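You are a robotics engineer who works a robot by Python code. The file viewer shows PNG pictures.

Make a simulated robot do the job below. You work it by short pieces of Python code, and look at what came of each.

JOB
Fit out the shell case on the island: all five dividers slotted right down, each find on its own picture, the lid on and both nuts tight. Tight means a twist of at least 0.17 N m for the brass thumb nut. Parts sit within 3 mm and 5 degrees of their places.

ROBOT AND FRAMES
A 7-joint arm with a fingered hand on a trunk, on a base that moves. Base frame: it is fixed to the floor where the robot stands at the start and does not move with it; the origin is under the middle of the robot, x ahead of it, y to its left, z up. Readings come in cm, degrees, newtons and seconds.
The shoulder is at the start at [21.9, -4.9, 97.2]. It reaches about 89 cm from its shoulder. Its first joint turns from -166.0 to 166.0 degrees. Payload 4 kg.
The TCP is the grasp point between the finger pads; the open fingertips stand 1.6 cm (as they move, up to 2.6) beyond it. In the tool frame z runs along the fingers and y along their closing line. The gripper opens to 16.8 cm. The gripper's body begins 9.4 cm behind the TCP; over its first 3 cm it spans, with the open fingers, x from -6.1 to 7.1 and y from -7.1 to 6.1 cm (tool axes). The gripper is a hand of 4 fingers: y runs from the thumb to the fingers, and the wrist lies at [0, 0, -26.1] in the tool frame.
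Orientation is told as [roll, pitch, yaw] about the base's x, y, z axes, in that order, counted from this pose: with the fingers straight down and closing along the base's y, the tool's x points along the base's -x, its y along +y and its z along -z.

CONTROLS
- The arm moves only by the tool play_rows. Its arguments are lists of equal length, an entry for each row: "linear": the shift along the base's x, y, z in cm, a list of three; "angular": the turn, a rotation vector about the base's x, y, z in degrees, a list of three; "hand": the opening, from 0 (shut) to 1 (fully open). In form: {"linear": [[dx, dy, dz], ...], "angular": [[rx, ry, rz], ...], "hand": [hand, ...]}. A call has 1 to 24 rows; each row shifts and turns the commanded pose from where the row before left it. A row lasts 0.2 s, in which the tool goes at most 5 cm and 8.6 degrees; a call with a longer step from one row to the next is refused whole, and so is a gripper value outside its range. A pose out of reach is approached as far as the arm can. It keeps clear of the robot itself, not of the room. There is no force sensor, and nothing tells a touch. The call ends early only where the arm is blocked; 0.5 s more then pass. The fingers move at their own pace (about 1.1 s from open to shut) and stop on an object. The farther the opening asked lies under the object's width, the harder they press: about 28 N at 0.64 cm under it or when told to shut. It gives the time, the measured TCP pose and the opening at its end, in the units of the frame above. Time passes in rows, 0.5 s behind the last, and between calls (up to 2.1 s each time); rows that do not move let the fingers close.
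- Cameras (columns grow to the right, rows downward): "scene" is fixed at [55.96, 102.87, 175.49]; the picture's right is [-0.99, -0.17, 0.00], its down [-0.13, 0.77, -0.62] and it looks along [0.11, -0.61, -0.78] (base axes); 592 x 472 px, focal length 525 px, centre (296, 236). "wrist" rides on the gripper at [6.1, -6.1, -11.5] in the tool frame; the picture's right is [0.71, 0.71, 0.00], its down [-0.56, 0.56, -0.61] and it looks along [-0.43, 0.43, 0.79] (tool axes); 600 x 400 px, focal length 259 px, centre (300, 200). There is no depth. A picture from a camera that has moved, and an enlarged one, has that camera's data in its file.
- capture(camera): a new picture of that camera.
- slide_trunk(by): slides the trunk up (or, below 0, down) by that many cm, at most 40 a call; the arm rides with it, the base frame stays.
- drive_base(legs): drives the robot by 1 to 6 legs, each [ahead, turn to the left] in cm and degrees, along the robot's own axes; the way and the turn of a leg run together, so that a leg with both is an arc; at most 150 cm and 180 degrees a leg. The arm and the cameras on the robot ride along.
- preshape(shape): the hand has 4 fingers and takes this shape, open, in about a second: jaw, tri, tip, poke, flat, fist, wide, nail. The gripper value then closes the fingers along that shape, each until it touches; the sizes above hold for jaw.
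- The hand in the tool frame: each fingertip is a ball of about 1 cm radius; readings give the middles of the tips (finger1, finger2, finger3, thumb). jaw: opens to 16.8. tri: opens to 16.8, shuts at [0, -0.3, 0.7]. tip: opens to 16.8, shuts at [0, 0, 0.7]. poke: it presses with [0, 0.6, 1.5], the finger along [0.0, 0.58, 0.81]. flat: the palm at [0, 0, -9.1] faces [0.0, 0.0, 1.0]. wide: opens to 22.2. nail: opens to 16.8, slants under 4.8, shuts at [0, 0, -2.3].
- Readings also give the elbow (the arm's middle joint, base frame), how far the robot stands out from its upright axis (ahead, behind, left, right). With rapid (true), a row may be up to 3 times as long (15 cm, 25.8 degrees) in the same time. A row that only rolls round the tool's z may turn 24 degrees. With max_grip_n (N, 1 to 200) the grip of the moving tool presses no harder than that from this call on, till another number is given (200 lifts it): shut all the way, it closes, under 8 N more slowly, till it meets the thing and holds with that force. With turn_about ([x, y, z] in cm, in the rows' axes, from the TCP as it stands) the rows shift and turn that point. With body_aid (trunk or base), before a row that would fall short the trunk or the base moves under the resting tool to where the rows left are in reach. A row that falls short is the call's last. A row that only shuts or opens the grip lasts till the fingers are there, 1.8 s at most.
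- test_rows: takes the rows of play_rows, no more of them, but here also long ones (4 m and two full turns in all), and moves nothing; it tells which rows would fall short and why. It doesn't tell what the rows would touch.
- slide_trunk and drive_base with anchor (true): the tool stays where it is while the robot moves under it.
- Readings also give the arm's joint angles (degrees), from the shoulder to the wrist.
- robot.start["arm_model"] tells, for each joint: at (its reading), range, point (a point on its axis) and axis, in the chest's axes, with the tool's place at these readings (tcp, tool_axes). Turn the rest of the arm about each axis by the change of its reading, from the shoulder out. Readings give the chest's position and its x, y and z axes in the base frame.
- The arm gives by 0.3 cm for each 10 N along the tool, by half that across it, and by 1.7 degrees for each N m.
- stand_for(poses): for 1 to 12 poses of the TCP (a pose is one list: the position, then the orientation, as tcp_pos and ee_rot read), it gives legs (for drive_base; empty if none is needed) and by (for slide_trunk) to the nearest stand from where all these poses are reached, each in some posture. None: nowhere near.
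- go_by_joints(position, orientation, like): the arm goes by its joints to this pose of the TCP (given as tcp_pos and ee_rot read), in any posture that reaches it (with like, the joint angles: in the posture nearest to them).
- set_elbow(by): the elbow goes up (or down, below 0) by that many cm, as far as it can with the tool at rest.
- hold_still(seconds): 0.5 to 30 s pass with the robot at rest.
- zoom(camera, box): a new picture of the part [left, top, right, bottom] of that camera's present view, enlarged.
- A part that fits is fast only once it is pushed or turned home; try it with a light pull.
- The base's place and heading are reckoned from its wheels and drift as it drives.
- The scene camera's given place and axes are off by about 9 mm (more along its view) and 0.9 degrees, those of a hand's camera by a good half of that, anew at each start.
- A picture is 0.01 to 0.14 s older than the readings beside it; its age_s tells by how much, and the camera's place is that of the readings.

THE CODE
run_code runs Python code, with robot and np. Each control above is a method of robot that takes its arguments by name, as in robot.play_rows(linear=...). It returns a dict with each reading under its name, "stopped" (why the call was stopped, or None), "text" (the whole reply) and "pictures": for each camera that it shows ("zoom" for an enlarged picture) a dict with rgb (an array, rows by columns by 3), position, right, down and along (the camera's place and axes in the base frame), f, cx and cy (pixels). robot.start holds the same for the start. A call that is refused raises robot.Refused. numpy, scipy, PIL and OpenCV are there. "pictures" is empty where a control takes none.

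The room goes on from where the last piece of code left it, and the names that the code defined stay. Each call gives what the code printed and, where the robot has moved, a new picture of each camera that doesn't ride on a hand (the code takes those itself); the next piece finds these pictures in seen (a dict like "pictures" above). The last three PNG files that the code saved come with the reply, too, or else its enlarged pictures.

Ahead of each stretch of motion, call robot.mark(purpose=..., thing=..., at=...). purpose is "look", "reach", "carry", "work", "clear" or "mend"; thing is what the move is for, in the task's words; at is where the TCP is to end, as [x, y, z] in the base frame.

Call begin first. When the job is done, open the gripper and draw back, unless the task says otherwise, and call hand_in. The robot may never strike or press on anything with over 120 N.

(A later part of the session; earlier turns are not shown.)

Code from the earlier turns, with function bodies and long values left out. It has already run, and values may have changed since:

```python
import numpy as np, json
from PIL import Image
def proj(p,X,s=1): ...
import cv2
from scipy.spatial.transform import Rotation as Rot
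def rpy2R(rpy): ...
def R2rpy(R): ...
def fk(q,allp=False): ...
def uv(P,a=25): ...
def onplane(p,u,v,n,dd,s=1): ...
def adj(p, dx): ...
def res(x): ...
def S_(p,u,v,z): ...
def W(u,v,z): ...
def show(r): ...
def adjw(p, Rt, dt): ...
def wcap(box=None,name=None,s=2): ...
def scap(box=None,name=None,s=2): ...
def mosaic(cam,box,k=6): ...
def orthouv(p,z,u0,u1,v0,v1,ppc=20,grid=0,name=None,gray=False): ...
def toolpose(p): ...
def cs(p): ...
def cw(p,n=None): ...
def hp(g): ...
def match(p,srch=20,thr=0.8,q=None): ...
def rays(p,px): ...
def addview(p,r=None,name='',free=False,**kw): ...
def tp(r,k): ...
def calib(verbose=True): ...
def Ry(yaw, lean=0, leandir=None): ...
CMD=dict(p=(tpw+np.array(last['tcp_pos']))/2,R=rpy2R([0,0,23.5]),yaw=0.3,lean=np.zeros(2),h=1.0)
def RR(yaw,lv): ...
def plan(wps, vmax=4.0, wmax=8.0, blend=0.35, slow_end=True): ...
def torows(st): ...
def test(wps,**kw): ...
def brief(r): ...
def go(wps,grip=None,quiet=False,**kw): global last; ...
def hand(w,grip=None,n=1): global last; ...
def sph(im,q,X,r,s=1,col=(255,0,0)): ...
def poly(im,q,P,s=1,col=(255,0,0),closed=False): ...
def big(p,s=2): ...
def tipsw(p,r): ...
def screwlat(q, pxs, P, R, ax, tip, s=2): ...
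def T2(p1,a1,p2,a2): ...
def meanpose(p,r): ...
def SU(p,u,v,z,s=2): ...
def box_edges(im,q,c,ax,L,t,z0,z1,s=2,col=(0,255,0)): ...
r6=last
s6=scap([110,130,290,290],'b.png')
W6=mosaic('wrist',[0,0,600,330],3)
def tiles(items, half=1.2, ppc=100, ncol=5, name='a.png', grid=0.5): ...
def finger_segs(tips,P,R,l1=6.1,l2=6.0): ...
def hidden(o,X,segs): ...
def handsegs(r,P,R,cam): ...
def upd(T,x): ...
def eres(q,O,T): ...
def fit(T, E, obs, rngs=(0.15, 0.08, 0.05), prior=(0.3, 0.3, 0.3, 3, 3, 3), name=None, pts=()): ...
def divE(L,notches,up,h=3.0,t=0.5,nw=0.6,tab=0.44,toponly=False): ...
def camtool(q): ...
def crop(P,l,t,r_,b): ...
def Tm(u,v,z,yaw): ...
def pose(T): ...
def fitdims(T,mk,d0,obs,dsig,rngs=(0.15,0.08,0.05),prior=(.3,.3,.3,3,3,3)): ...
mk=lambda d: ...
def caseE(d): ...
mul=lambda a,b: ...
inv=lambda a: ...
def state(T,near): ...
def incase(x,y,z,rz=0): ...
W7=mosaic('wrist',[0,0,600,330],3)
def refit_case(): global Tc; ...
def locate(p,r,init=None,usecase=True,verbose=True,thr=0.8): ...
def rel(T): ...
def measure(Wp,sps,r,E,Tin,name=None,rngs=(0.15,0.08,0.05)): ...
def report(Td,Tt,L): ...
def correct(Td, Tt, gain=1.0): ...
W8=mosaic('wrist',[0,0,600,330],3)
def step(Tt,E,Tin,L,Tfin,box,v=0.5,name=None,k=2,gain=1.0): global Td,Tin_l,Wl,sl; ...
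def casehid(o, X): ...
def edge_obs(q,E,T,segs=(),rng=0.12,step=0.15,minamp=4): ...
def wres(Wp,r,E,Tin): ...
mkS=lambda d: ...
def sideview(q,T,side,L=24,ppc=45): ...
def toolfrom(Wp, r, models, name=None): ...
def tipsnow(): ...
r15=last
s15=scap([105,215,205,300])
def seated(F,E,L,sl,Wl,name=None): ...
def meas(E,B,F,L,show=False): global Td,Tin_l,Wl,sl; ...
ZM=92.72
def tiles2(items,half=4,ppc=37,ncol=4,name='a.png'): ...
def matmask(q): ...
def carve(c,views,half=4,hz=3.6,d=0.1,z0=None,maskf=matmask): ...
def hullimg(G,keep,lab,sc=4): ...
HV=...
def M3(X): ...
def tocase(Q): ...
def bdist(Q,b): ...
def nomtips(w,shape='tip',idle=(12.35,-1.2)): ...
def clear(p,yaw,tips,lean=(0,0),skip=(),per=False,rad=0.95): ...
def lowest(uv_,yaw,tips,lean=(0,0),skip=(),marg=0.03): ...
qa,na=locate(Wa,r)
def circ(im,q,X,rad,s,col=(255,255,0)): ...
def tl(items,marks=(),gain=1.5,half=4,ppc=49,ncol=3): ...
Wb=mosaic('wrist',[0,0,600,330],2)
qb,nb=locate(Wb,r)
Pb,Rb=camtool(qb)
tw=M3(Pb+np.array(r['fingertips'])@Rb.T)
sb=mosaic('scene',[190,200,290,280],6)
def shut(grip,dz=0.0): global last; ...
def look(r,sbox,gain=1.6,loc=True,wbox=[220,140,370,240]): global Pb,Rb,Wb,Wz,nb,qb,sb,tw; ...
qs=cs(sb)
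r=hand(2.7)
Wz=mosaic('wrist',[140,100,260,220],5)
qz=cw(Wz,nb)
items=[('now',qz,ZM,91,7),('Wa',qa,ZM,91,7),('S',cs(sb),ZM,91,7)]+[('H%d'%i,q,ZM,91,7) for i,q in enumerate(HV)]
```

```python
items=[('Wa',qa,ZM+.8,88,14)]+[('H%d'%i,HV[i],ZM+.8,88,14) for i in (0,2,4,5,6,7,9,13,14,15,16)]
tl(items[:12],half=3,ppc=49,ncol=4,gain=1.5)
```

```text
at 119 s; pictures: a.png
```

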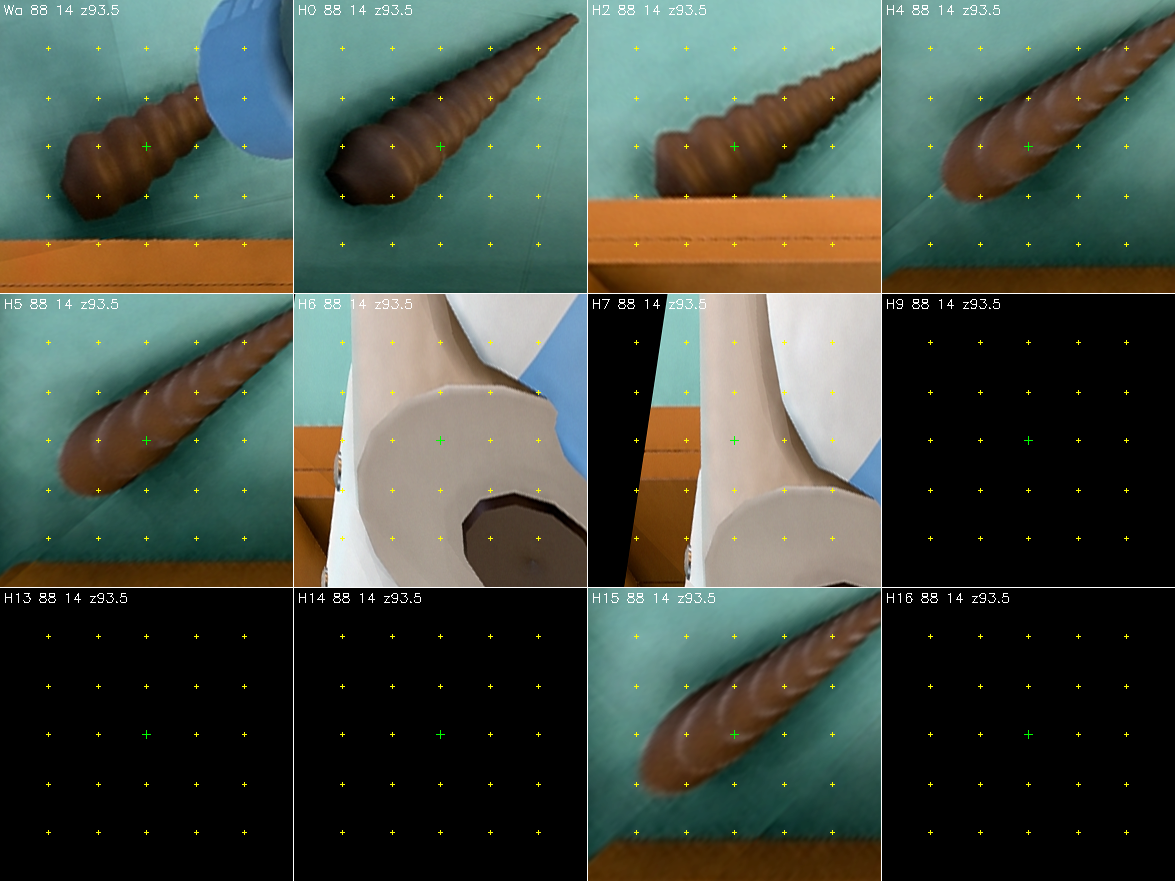

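```python
robot.mark(purpose='mend',thing='auger',at=W(87.82,15.1,94.65).tolist())
r=robot.preshape(shape='tip'); CMD['h']=1.0; last=r
r=hand(2.5,grip=10)
print(clear([87.8,15.04,94.6],-22.5,r['fingertips'],skip=('mat','auger'),per=True,rad=1.15))
```

```text
t 122.9 stopped None tcp [87.78 15.17 99.7 ] err [-0.12 -0.13 -0.1 ] roterr [0.13 0.06 0.2 ] grip 2.47 
  tips [[12.43, -0.05, -1.31], [-0.03, 2.22, 0.71], [-12.36, 0.05, -1.3], [0.02, -2.17, 0.69]] q [34.7, -67.8, 44.0, 55.1, -0.7, 80.9, -34.0] trunk 0.1
[('wall+v', 0.66), ('lid', 0.55), ('pegs+', 1.77), ('wall+u', 0.13)]
at 123 s; pictures: scene
```

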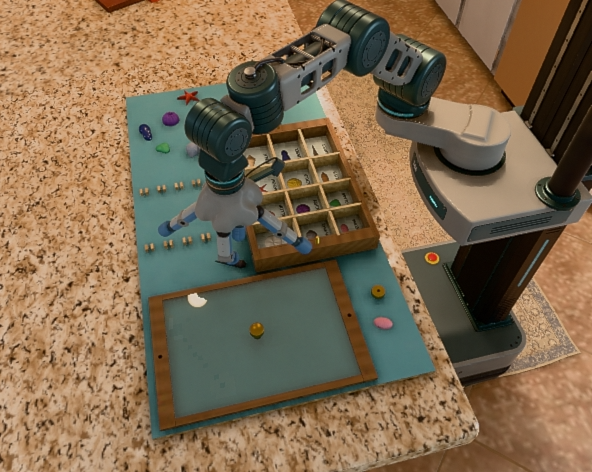

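```python
r=go([dict(p=[87.8,15.12,95.3],v=3.0),dict(p=[87.8,15.12,94.63],v=0.6)])
look(r,[190,200,290,280])
qz=cw(Wz,nb); tl([('W',qz,ZM+0.5,88,15),('S',cs(sb),ZM+0.5,88,15)],tw,ncol=2)
```

```text
t 123.9 stopped None tcp [87.77 15.15 94.59] err [-0.03  0.03 -0.04] roterr [ 0.09 -0.04  0.2 ] grip 2.51 
  tips [[12.43, -0.05, -1.31], [-0.03, 2.22, 0.71], [-12.36, 0.05, -1.3], [0.02, -2.17, 0.69]] q [37.2, -70.5, 47.4, 59.4, -0.4, 73.2, -34.2] trunk 0.1
locate 0 154 [-0.02  0.05 -0.03  0.08  0.01  0.04] sd [0.024, 0.034, 0.017, 0.166, 0.111, 0.085]
tcp [87.78 15.05 94.63] -cmd [-0.02 -0.07  0.  ] tips [[76.21, 19.6, 95.97], [88.62, 17.11, 93.93], [99.28, 10.52, 95.91], [86.95, 13.05, 93.94]]
at 124 s; pictures: scene, s.png, w.png, a.png
```

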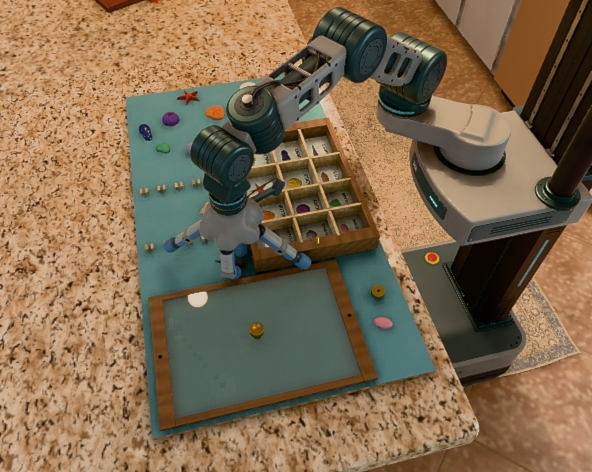

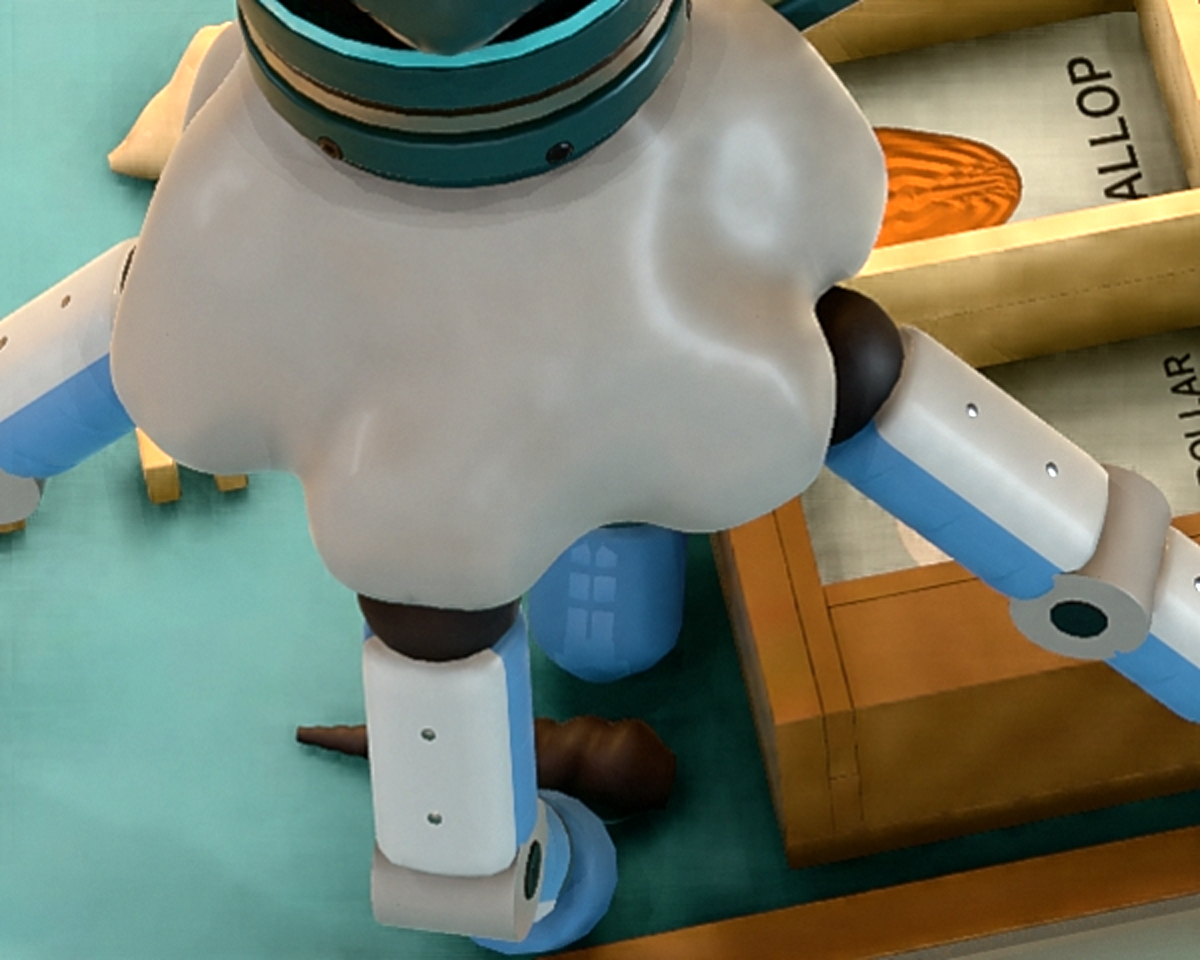

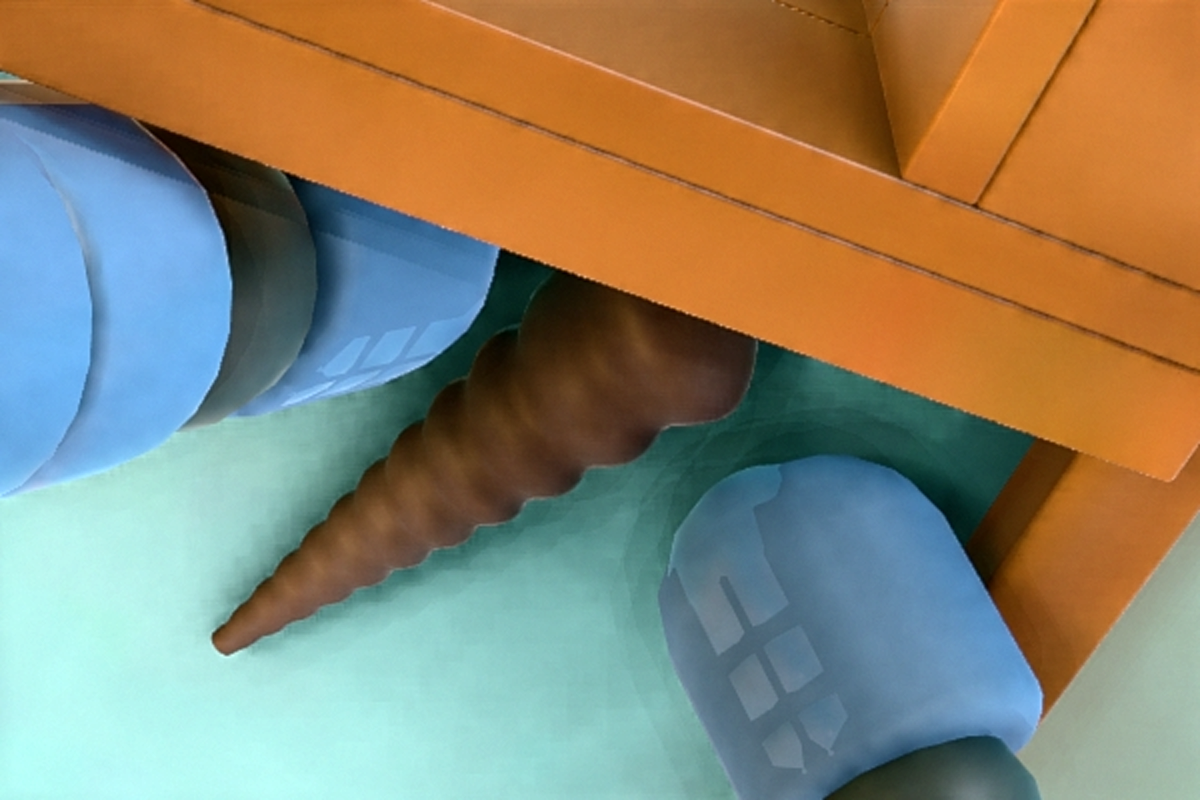

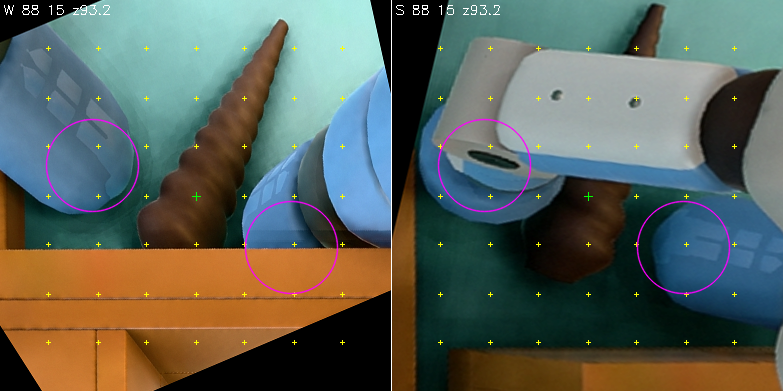

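```python
r=shut(4)
look(r,[190,200,290,280])
qz=cw(Wz,nb); tl([('W',qz,ZM+0.5,88,15),('S',cs(sb),ZM+0.5,88,15)],tw,ncol=2)
```

```text
t 124.6 stopped None tcp [87.86 15.17 94.76] err [0.06 0.05 0.13] roterr [ 0.28 -0.11  0.3 ] grip 0.9 
  tips [[12.43, -0.05, -1.31], [0.02, 1.59, 0.79], [-12.36, 0.05, -1.3], [0.01, -1.4, 0.64]] q [37.1, -70.4, 47.4, 59.3, -0.6, 73.1, -34.0] trunk 0.1
locate 0 158 [-0.01  0.02  0.    0.03 -0.   -0.04] sd [0.022, 0.023, 0.016, 0.11, 0.109, 0.07]
tcp [87.89 15.15 94.69] -cmd [0.09 0.03 0.06] tips [[76.33, 19.73, 96.0], [88.46, 16.64, 93.91], [99.37, 10.59, 96.0], [87.36, 13.86, 94.05]]
at 125 s; pictures: scene, s.png, w.png, a.png
```

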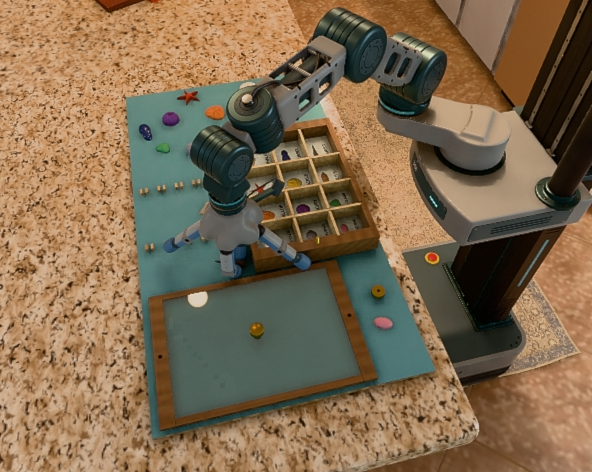

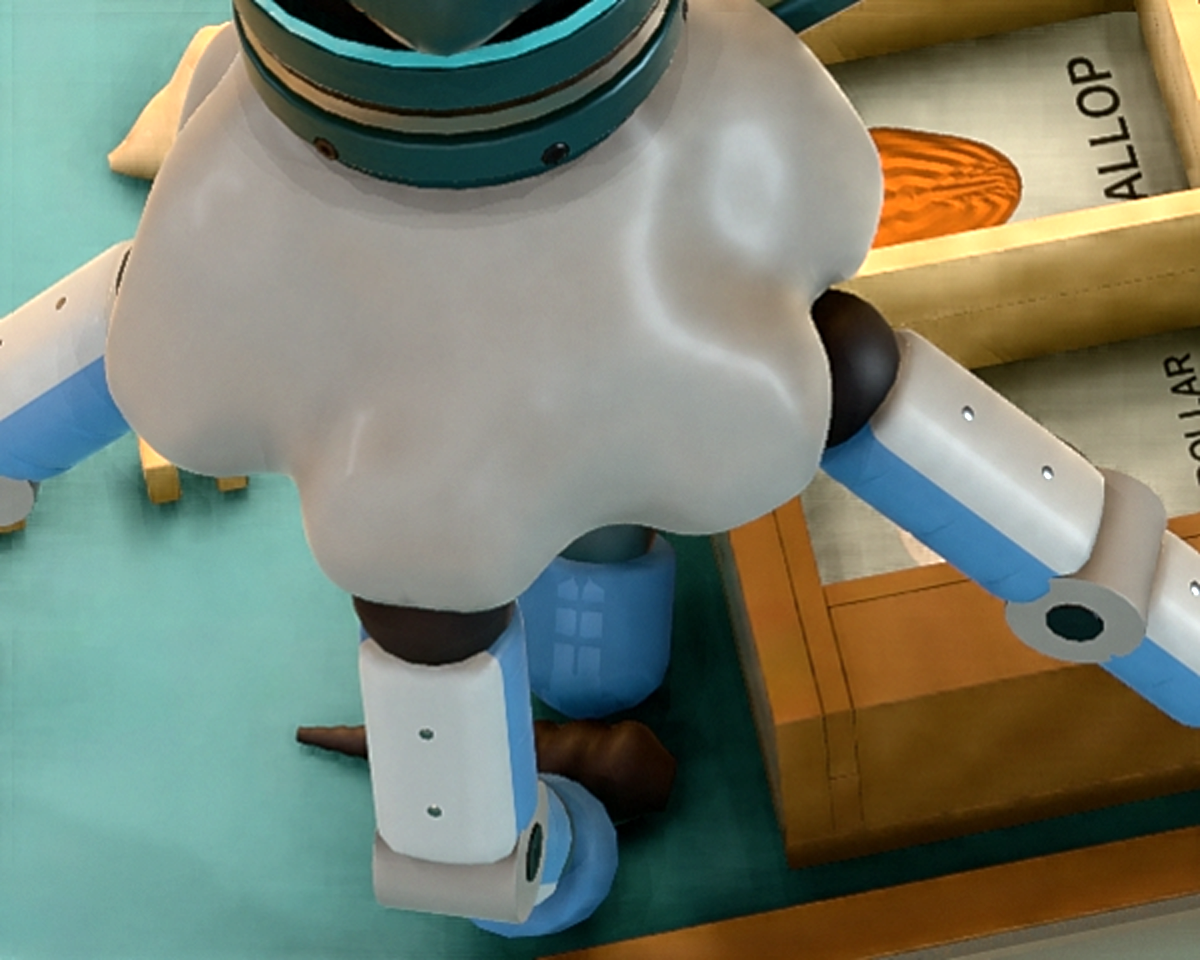

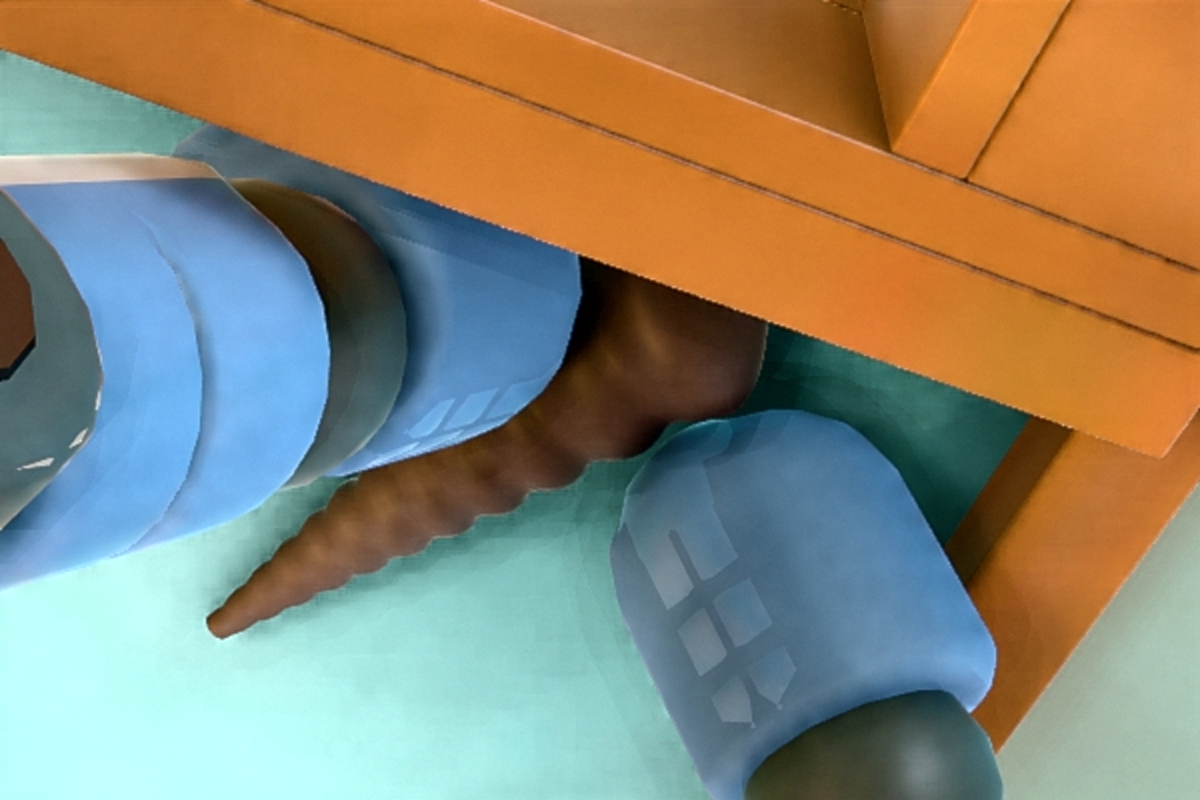

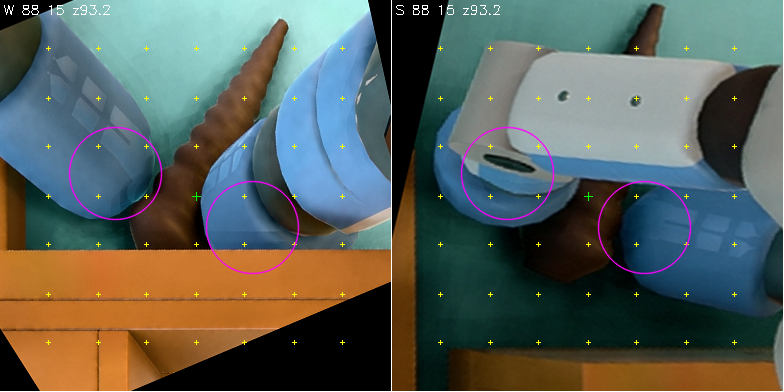

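```python
r=hand(0,grip=4,n=2)
look(r,[190,200,290,280])
qz=cw(Wz,nb); tl([('W',qz,ZM+0.5,88,15),('S',cs(sb),ZM+0.5,88,15)],tw,ncol=2)
```

```text
t 125.5 stopped None tcp [87.91 14.95 94.76] err [ 0.11 -0.17  0.13] roterr [ 0.19 -0.07  0.3 ] grip 0.54 
  tips [[11.53, -0.03, -0.47], [-0.01, 1.4, 0.67], [-11.51, 0.08, -0.53], [0.11, -1.24, 0.69]] q [37.2, -70.4, 47.4, 59.3, -0.6, 73.1, -34.1] trunk 0.1
locate 5 146 [-0.04 -0.02 -0.18  0.18  0.05 -0.11] sd [0.007, 0.021, 0.016, 0.115, 0.024, 0.022]
tcp [87.86 15.07 94.68] -cmd [ 0.06 -0.05  0.05] tips [[77.15, 19.33, 95.16], [88.39, 16.37, 94.02], [98.58, 10.86, 95.21], [87.3, 13.97, 93.99]]
at 126 s; pictures: scene, s.png, w.png, a.png
```

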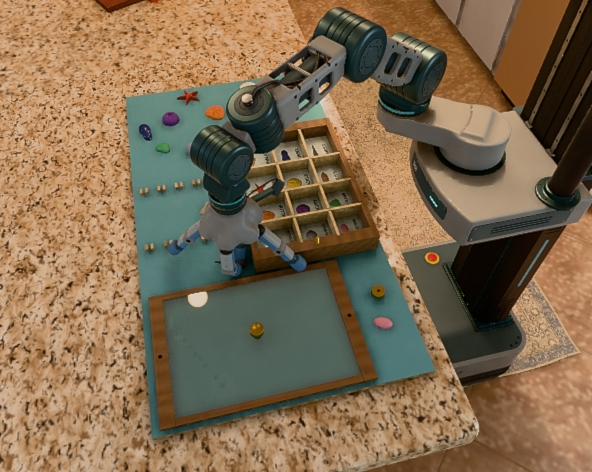

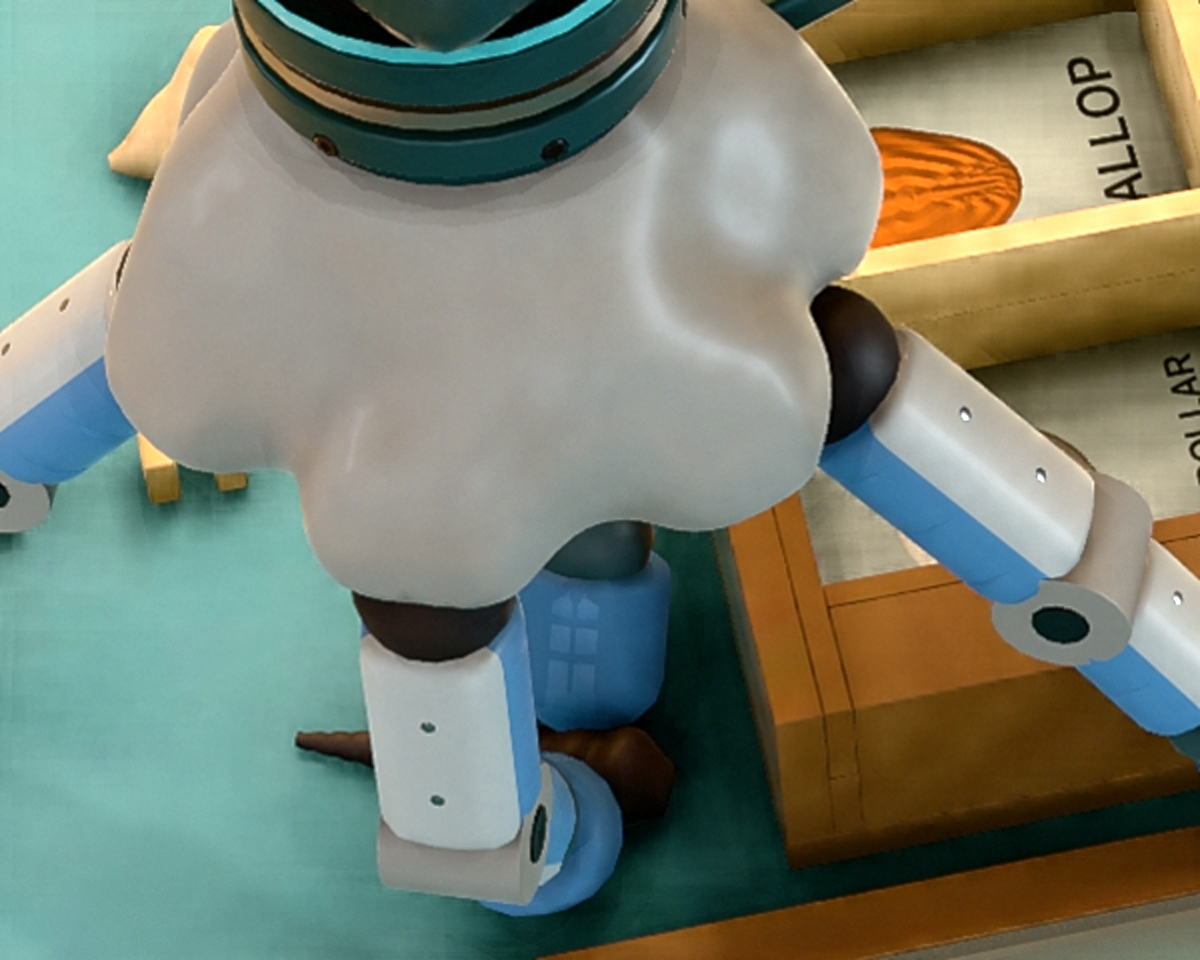

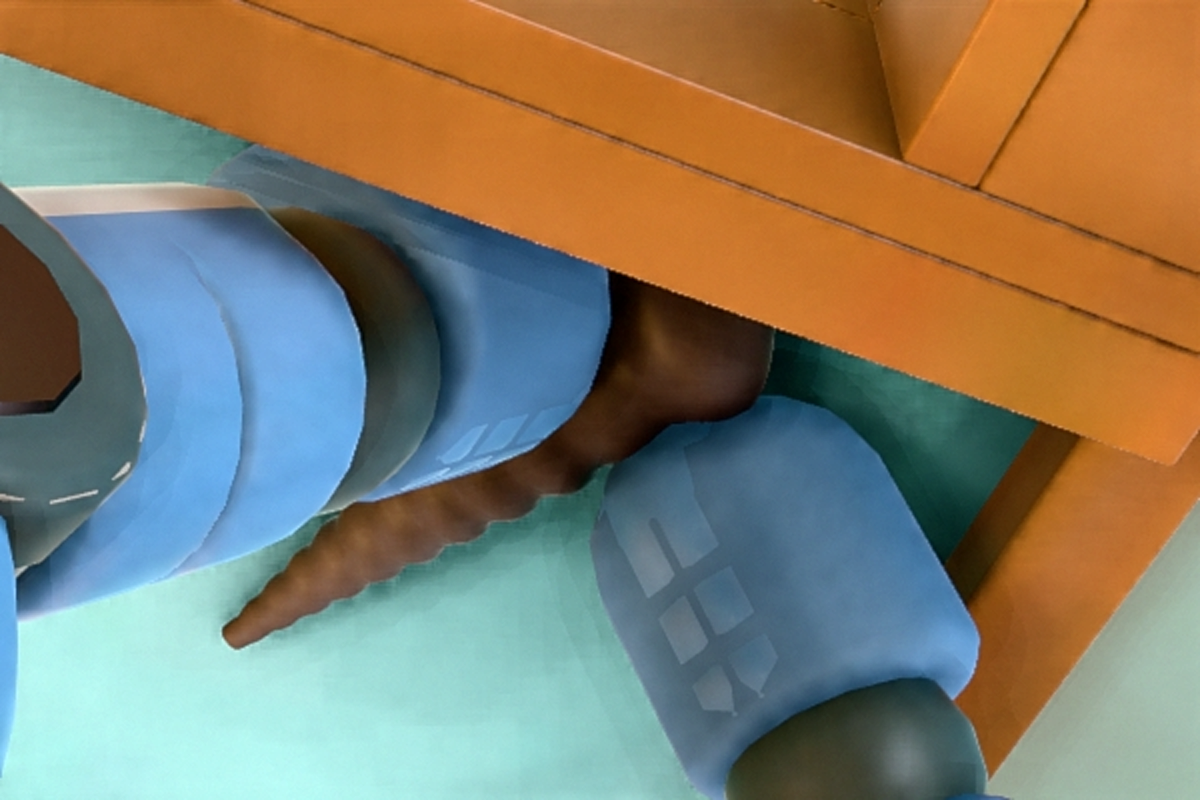

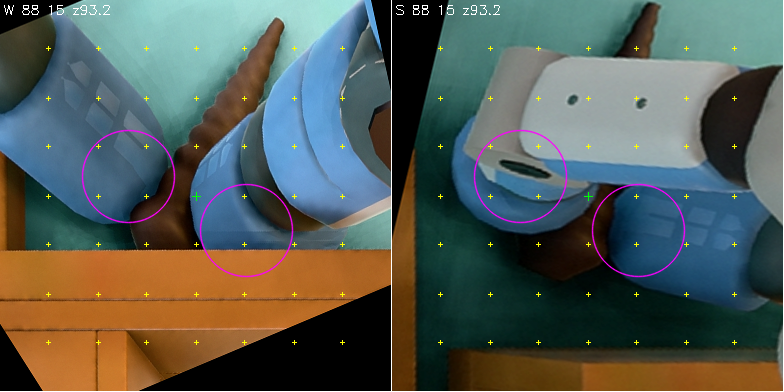

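```python
robot.mark(purpose='carry',thing='auger',at=W(65.3,-10.2,96.5).tolist())
Wz0=Wz
r=go([dict(d=[0,0,1.6],v=0.8)])
look(r,[190,190,290,270])
```

```text
t 126.4 stopped None tcp [87.97 14.89 96.23] err [ 0.17 -0.23  0.  ] roterr [0.17 0.15 0.1 ] grip 0.0 
  tips [[11.84, 0.04, -0.76], [-0.06, 0.94, 0.59], [-11.79, -0.03, -0.63], [-0.02, -0.91, 0.68]] q [36.3, -69.5, 45.9, 58.8, -0.5, 75.3, -34.2] trunk 0.1
locate 0 168 [ 0.07  0.05 -0.03 -0.02 -0.04 -0.17] sd [0.029, 0.026, 0.017, 0.112, 0.13, 0.069]
tcp [87.83 15.01 96.23] -cmd [ 0.03 -0.11 -0.  ] tips [[76.86, 19.47, 96.99], [88.24, 15.86, 95.64], [98.75, 10.57, 96.85], [87.51, 14.16, 95.55]]
at 126 s; pictures: scene, s.png, w.png
```

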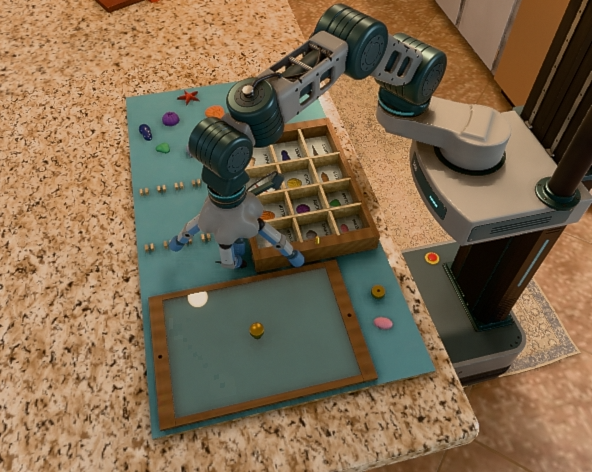

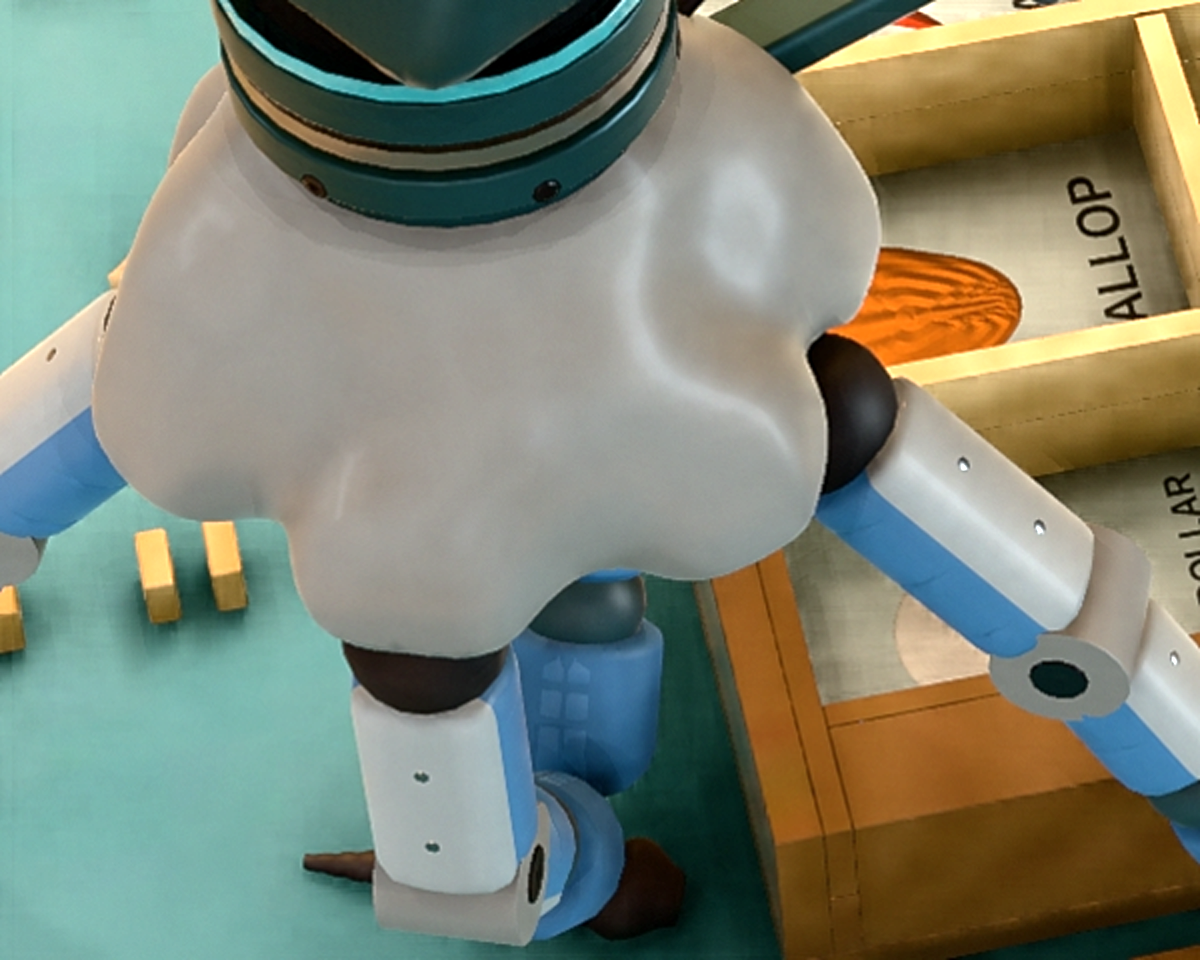

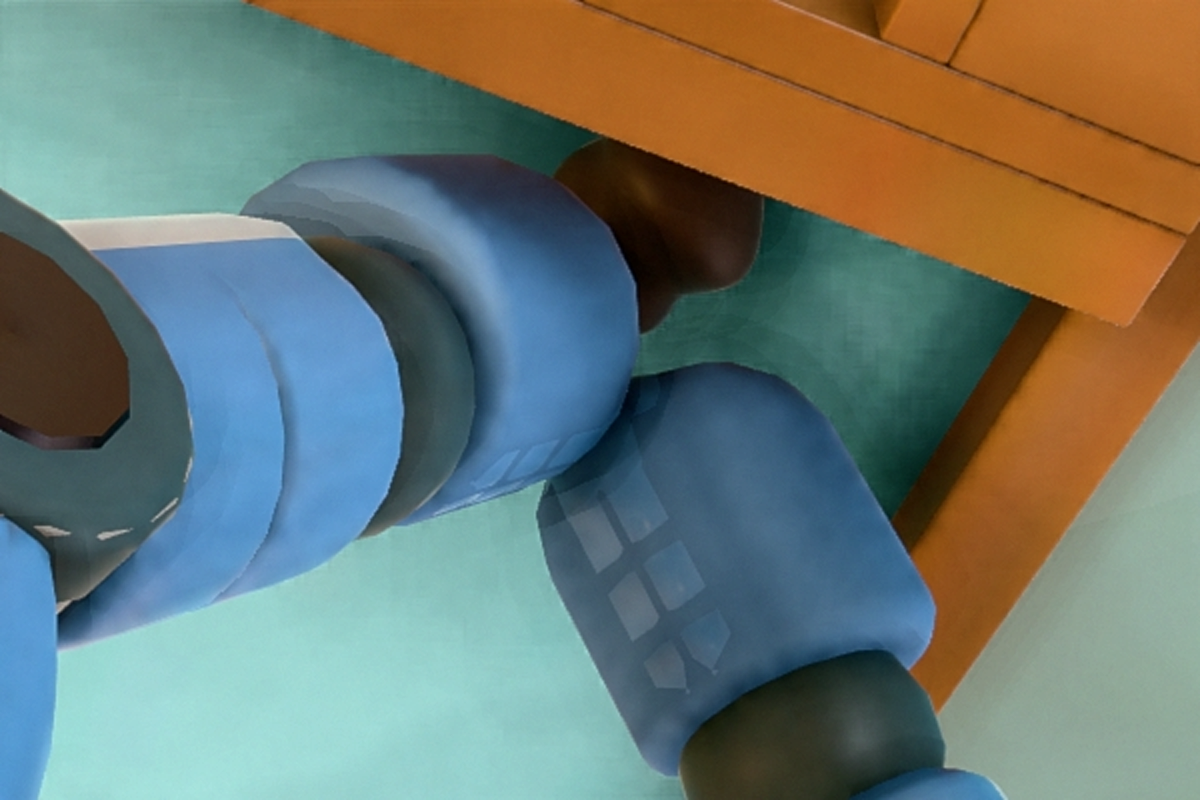

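```python
def crops(views,c,R=3.6,N=190,ncol=6,name='a.png',gain=1.3,zc=0.6):
    ims=[]
    X=W(c[0],c[1],ZM+zc)
    for lab,q in views:
        o=np.array(q['position']); d=X-o; D=np.linalg.norm(d); d/=D
        if d@q['along']<0.3: continue
        p0=proj(q,X); H_,W_=q['rgb'].shape[:2]
        if not(0<p0[0]<W_ and 0<p0[1]<H_): continue
        e1=np.cross(d,[0,0,1.]); e1/=np.linalg.norm(e1); e2=np.cross(d,e1)
        g=(np.arange(N)+.5-N/2)*2*R/N; P_=X+g[None,:,None]*e1+g[:,None,None]*e2
        px=proj(q,P_).astype(np.float32); im=cv2.remap(np.asarray(q['rgb']).astype(np.uint8),px[...,0]-.5,px[...,1]-.5,cv2.INTER_CUBIC)
        im=np.clip(im*gain,0,255).astype(np.uint8); dm=M3(d)
        cv2.putText(im,'%s el%.0f az%.0f'%(lab,np.degrees(np.arcsin(-d[2])),np.degrees(np.arctan2(dm[1],dm[0]))),(2,12),0,0.4,(255,255,255),1); ims.append(im)
    while len(ims)%ncol: ims.append(np.zeros_like(ims[0]))
    out=np.vstack([np.hstack(ims[i:i+ncol]) for i in range(0,len(ims),ncol)])
    if name: Image.fromarray(out).save(name)
    return out
VW=[('H%d'%i,q) for i,q in enumerate(HV) if i!=1]+[('Wa',qa),('now',qb)]
crops(VW,(90.3,1),name='a.png',zc=1); crops(VW,(96,-28.3),name='b.png',zc=1);crops(VW,(86,-28.7),name='c.png');
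```

```text
at 126 s; pictures: a.png, b.png, c.png
```

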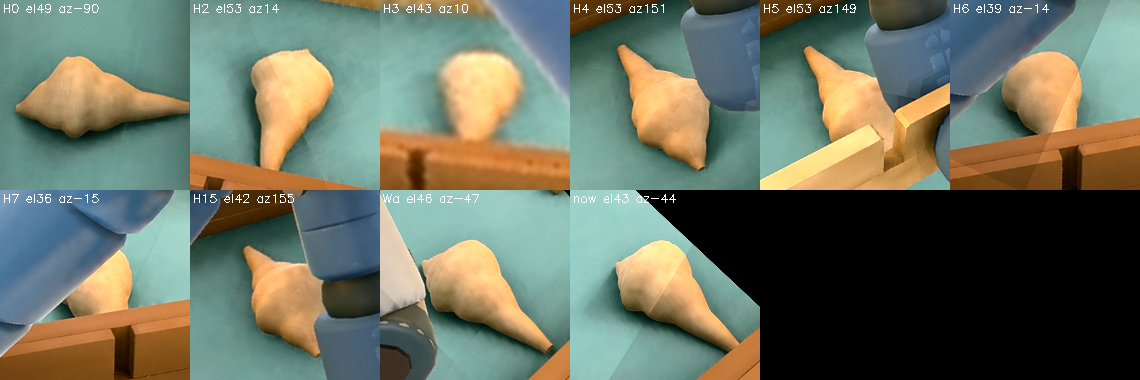

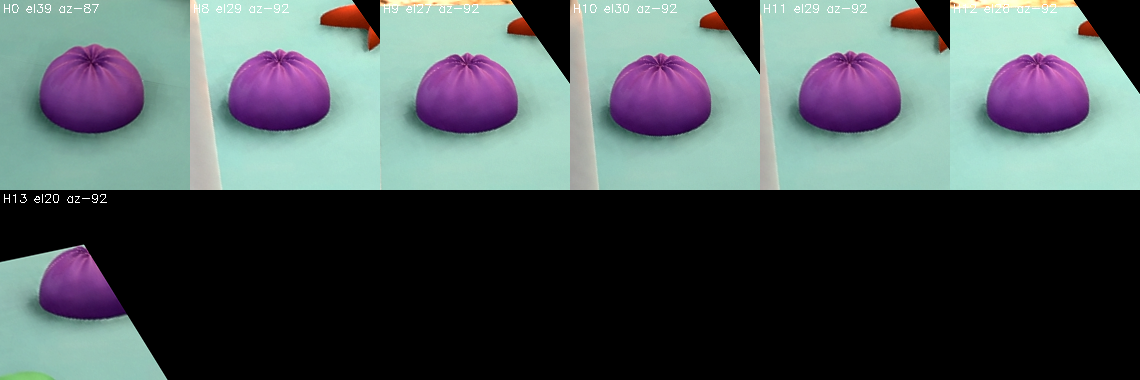

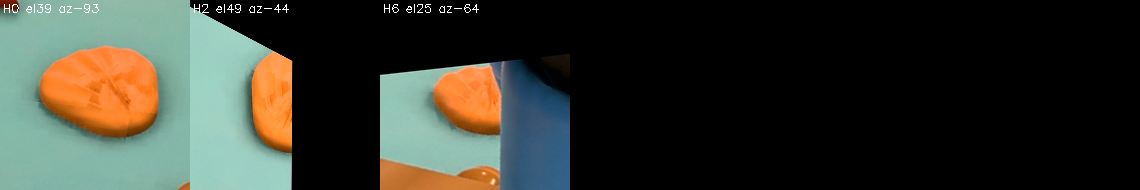

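```python
for n in ('Tin','Tin8','Tin_l'):
    T_=globals()[n]; print(n,np.round(T_[1],3).tolist(),np.round(np.degrees(Rot.from_matrix(T_[0]).as_rotvec()),2).tolist())
ims=[np.asarray(x['rgb']) for x in (W6,W7,W8)]
print([i.shape for i in ims],[ (x['cx'],x['cy'],x['f']) for x in (W6,W7,W8)])
def sub(p,box,k=4):
    s=p['f']/259.; ox=p['cx']-300*s; oy=p['cy']-200*s
    M=np.array([[s/k,0,box[0]*s+ox],[0,s/k,box[1]*s+oy]]); return cv2.warpAffine(np.asarray(p['rgb']).astype(np.uint8),M,((box[2]-box[0])*k,(box[3]-box[1])*k),flags=cv2.INTER_CUBIC|cv2.WARP_INVERSE_MAP)
bx=[230,130,380,280]
Image.fromarray(np.vstack([np.hstack([sub(W6,bx),sub(W7,bx)]),np.hstack([sub(W8,bx),sub(Wb,bx)])])).save('a.png')
```

```text
Tin [0.0, 0.08, -0.02] [2.2, 0.0, 0.0]
Tin8 [0.293, 0.015, -0.139] [2.19, 0.16, -0.32]
Tin_l [-0.022, -0.025, -0.105] [2.84, 0.46, 0.24]
[(990, 1800, 3), (990, 1800, 3), (990, 1800, 3)] [(900.0, 600.0, 777.0), (900.0, 600.0, 777.0), (900.0, 600.0, 777.0)]
at 126 s; pictures: a.png
```

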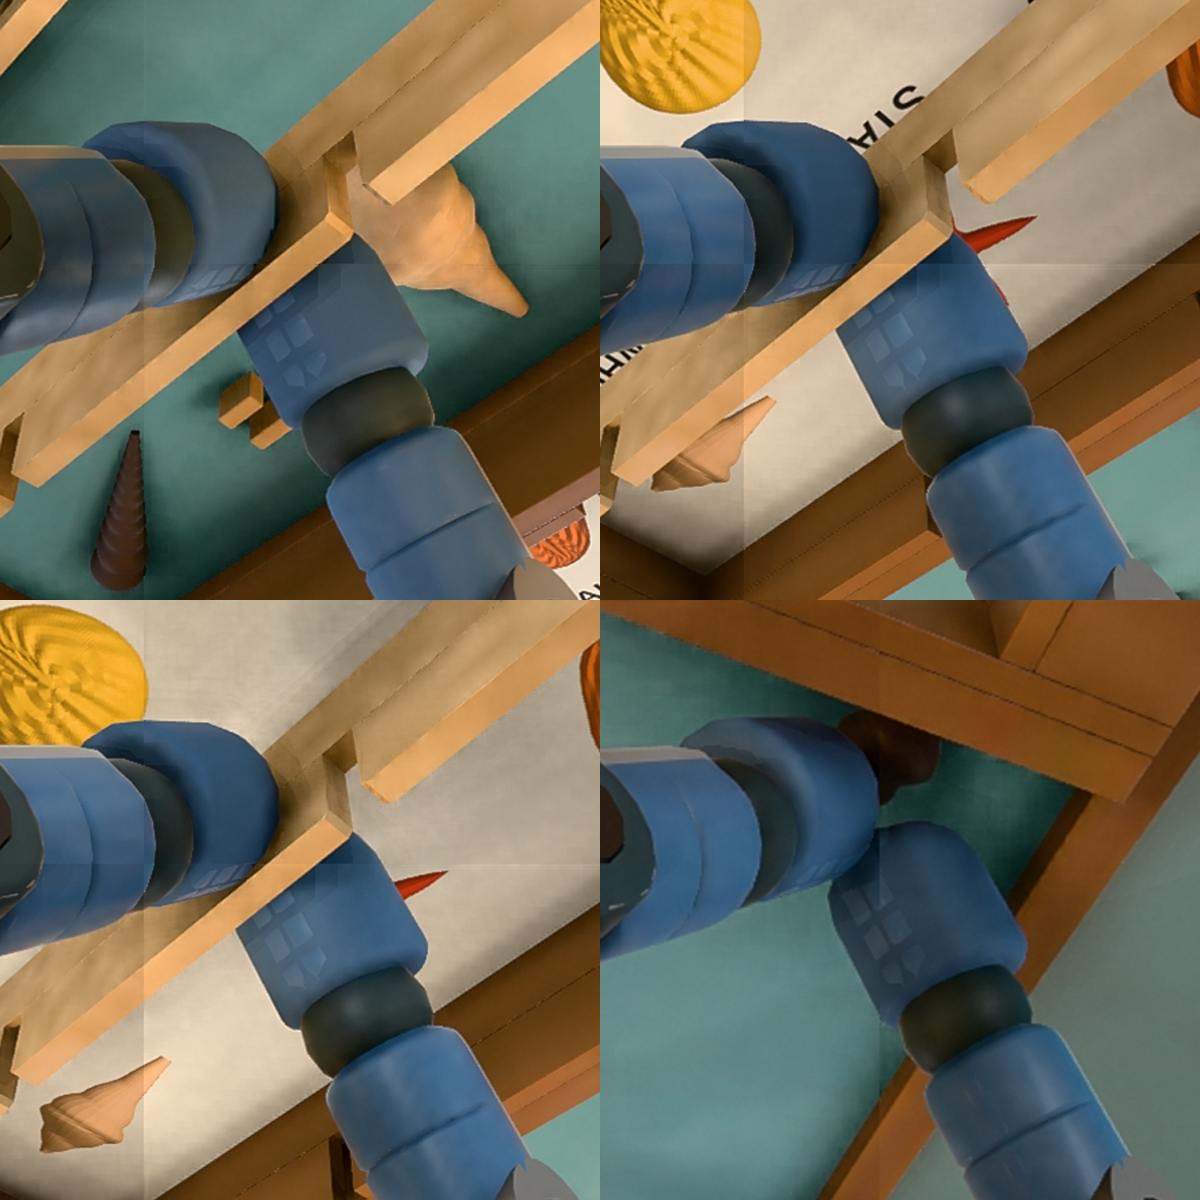

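```python
ims=[]
for k in (0,2):
    X=Pb+Rb@np.array(r['fingertips'][k]); c=proj(cs(robot.capture(camera='scene')['pictures']['scene']),X)
    bx=[int(c[0]-25),int(c[1]-30),int(c[0]+25),int(c[1]+20)]
    m=mosaic('scene',bx,6); q=cs(m); im=np.clip(big(m,2)*1.4,0,255).astype(np.uint8); circ(im,q,X,0.95,2)
    for a_,b_,_ in finger_segs(r['fingertips'],Pb,Rb)[2*k:2*k+2]: poly(im,q,np.array([a_,b_]),2,(255,0,0))
    ims.append(im)
Image.fromarray(np.hstack(ims)).save('a.png')
# the divider grip seen by the scene camera
for nm,s_,r_ in (('b',s6,r6),('c',s15,r15)):
    q=cs(s_); im=np.clip(big(s_,2)*1.4,0,255).astype(np.uint8); P_=np.array(r_['tcp_pos']); R_=rpy2R(r_['ee_rot'])
    for t in r_['fingertips']: circ(im,q,P_+R_@np.array(t),0.95,2)
    print(im.shape); c=proj(q,P_,2).astype(int); Image.fromarray(im[max(0,c[1]-450):c[1]+350,max(0,c[0]-500):c[0]+500]).save(nm+'.png')
```

```text
(944, 1184, 3)
(944, 1184, 3)
at 126 s; pictures: a.png, b.png, c.png
```

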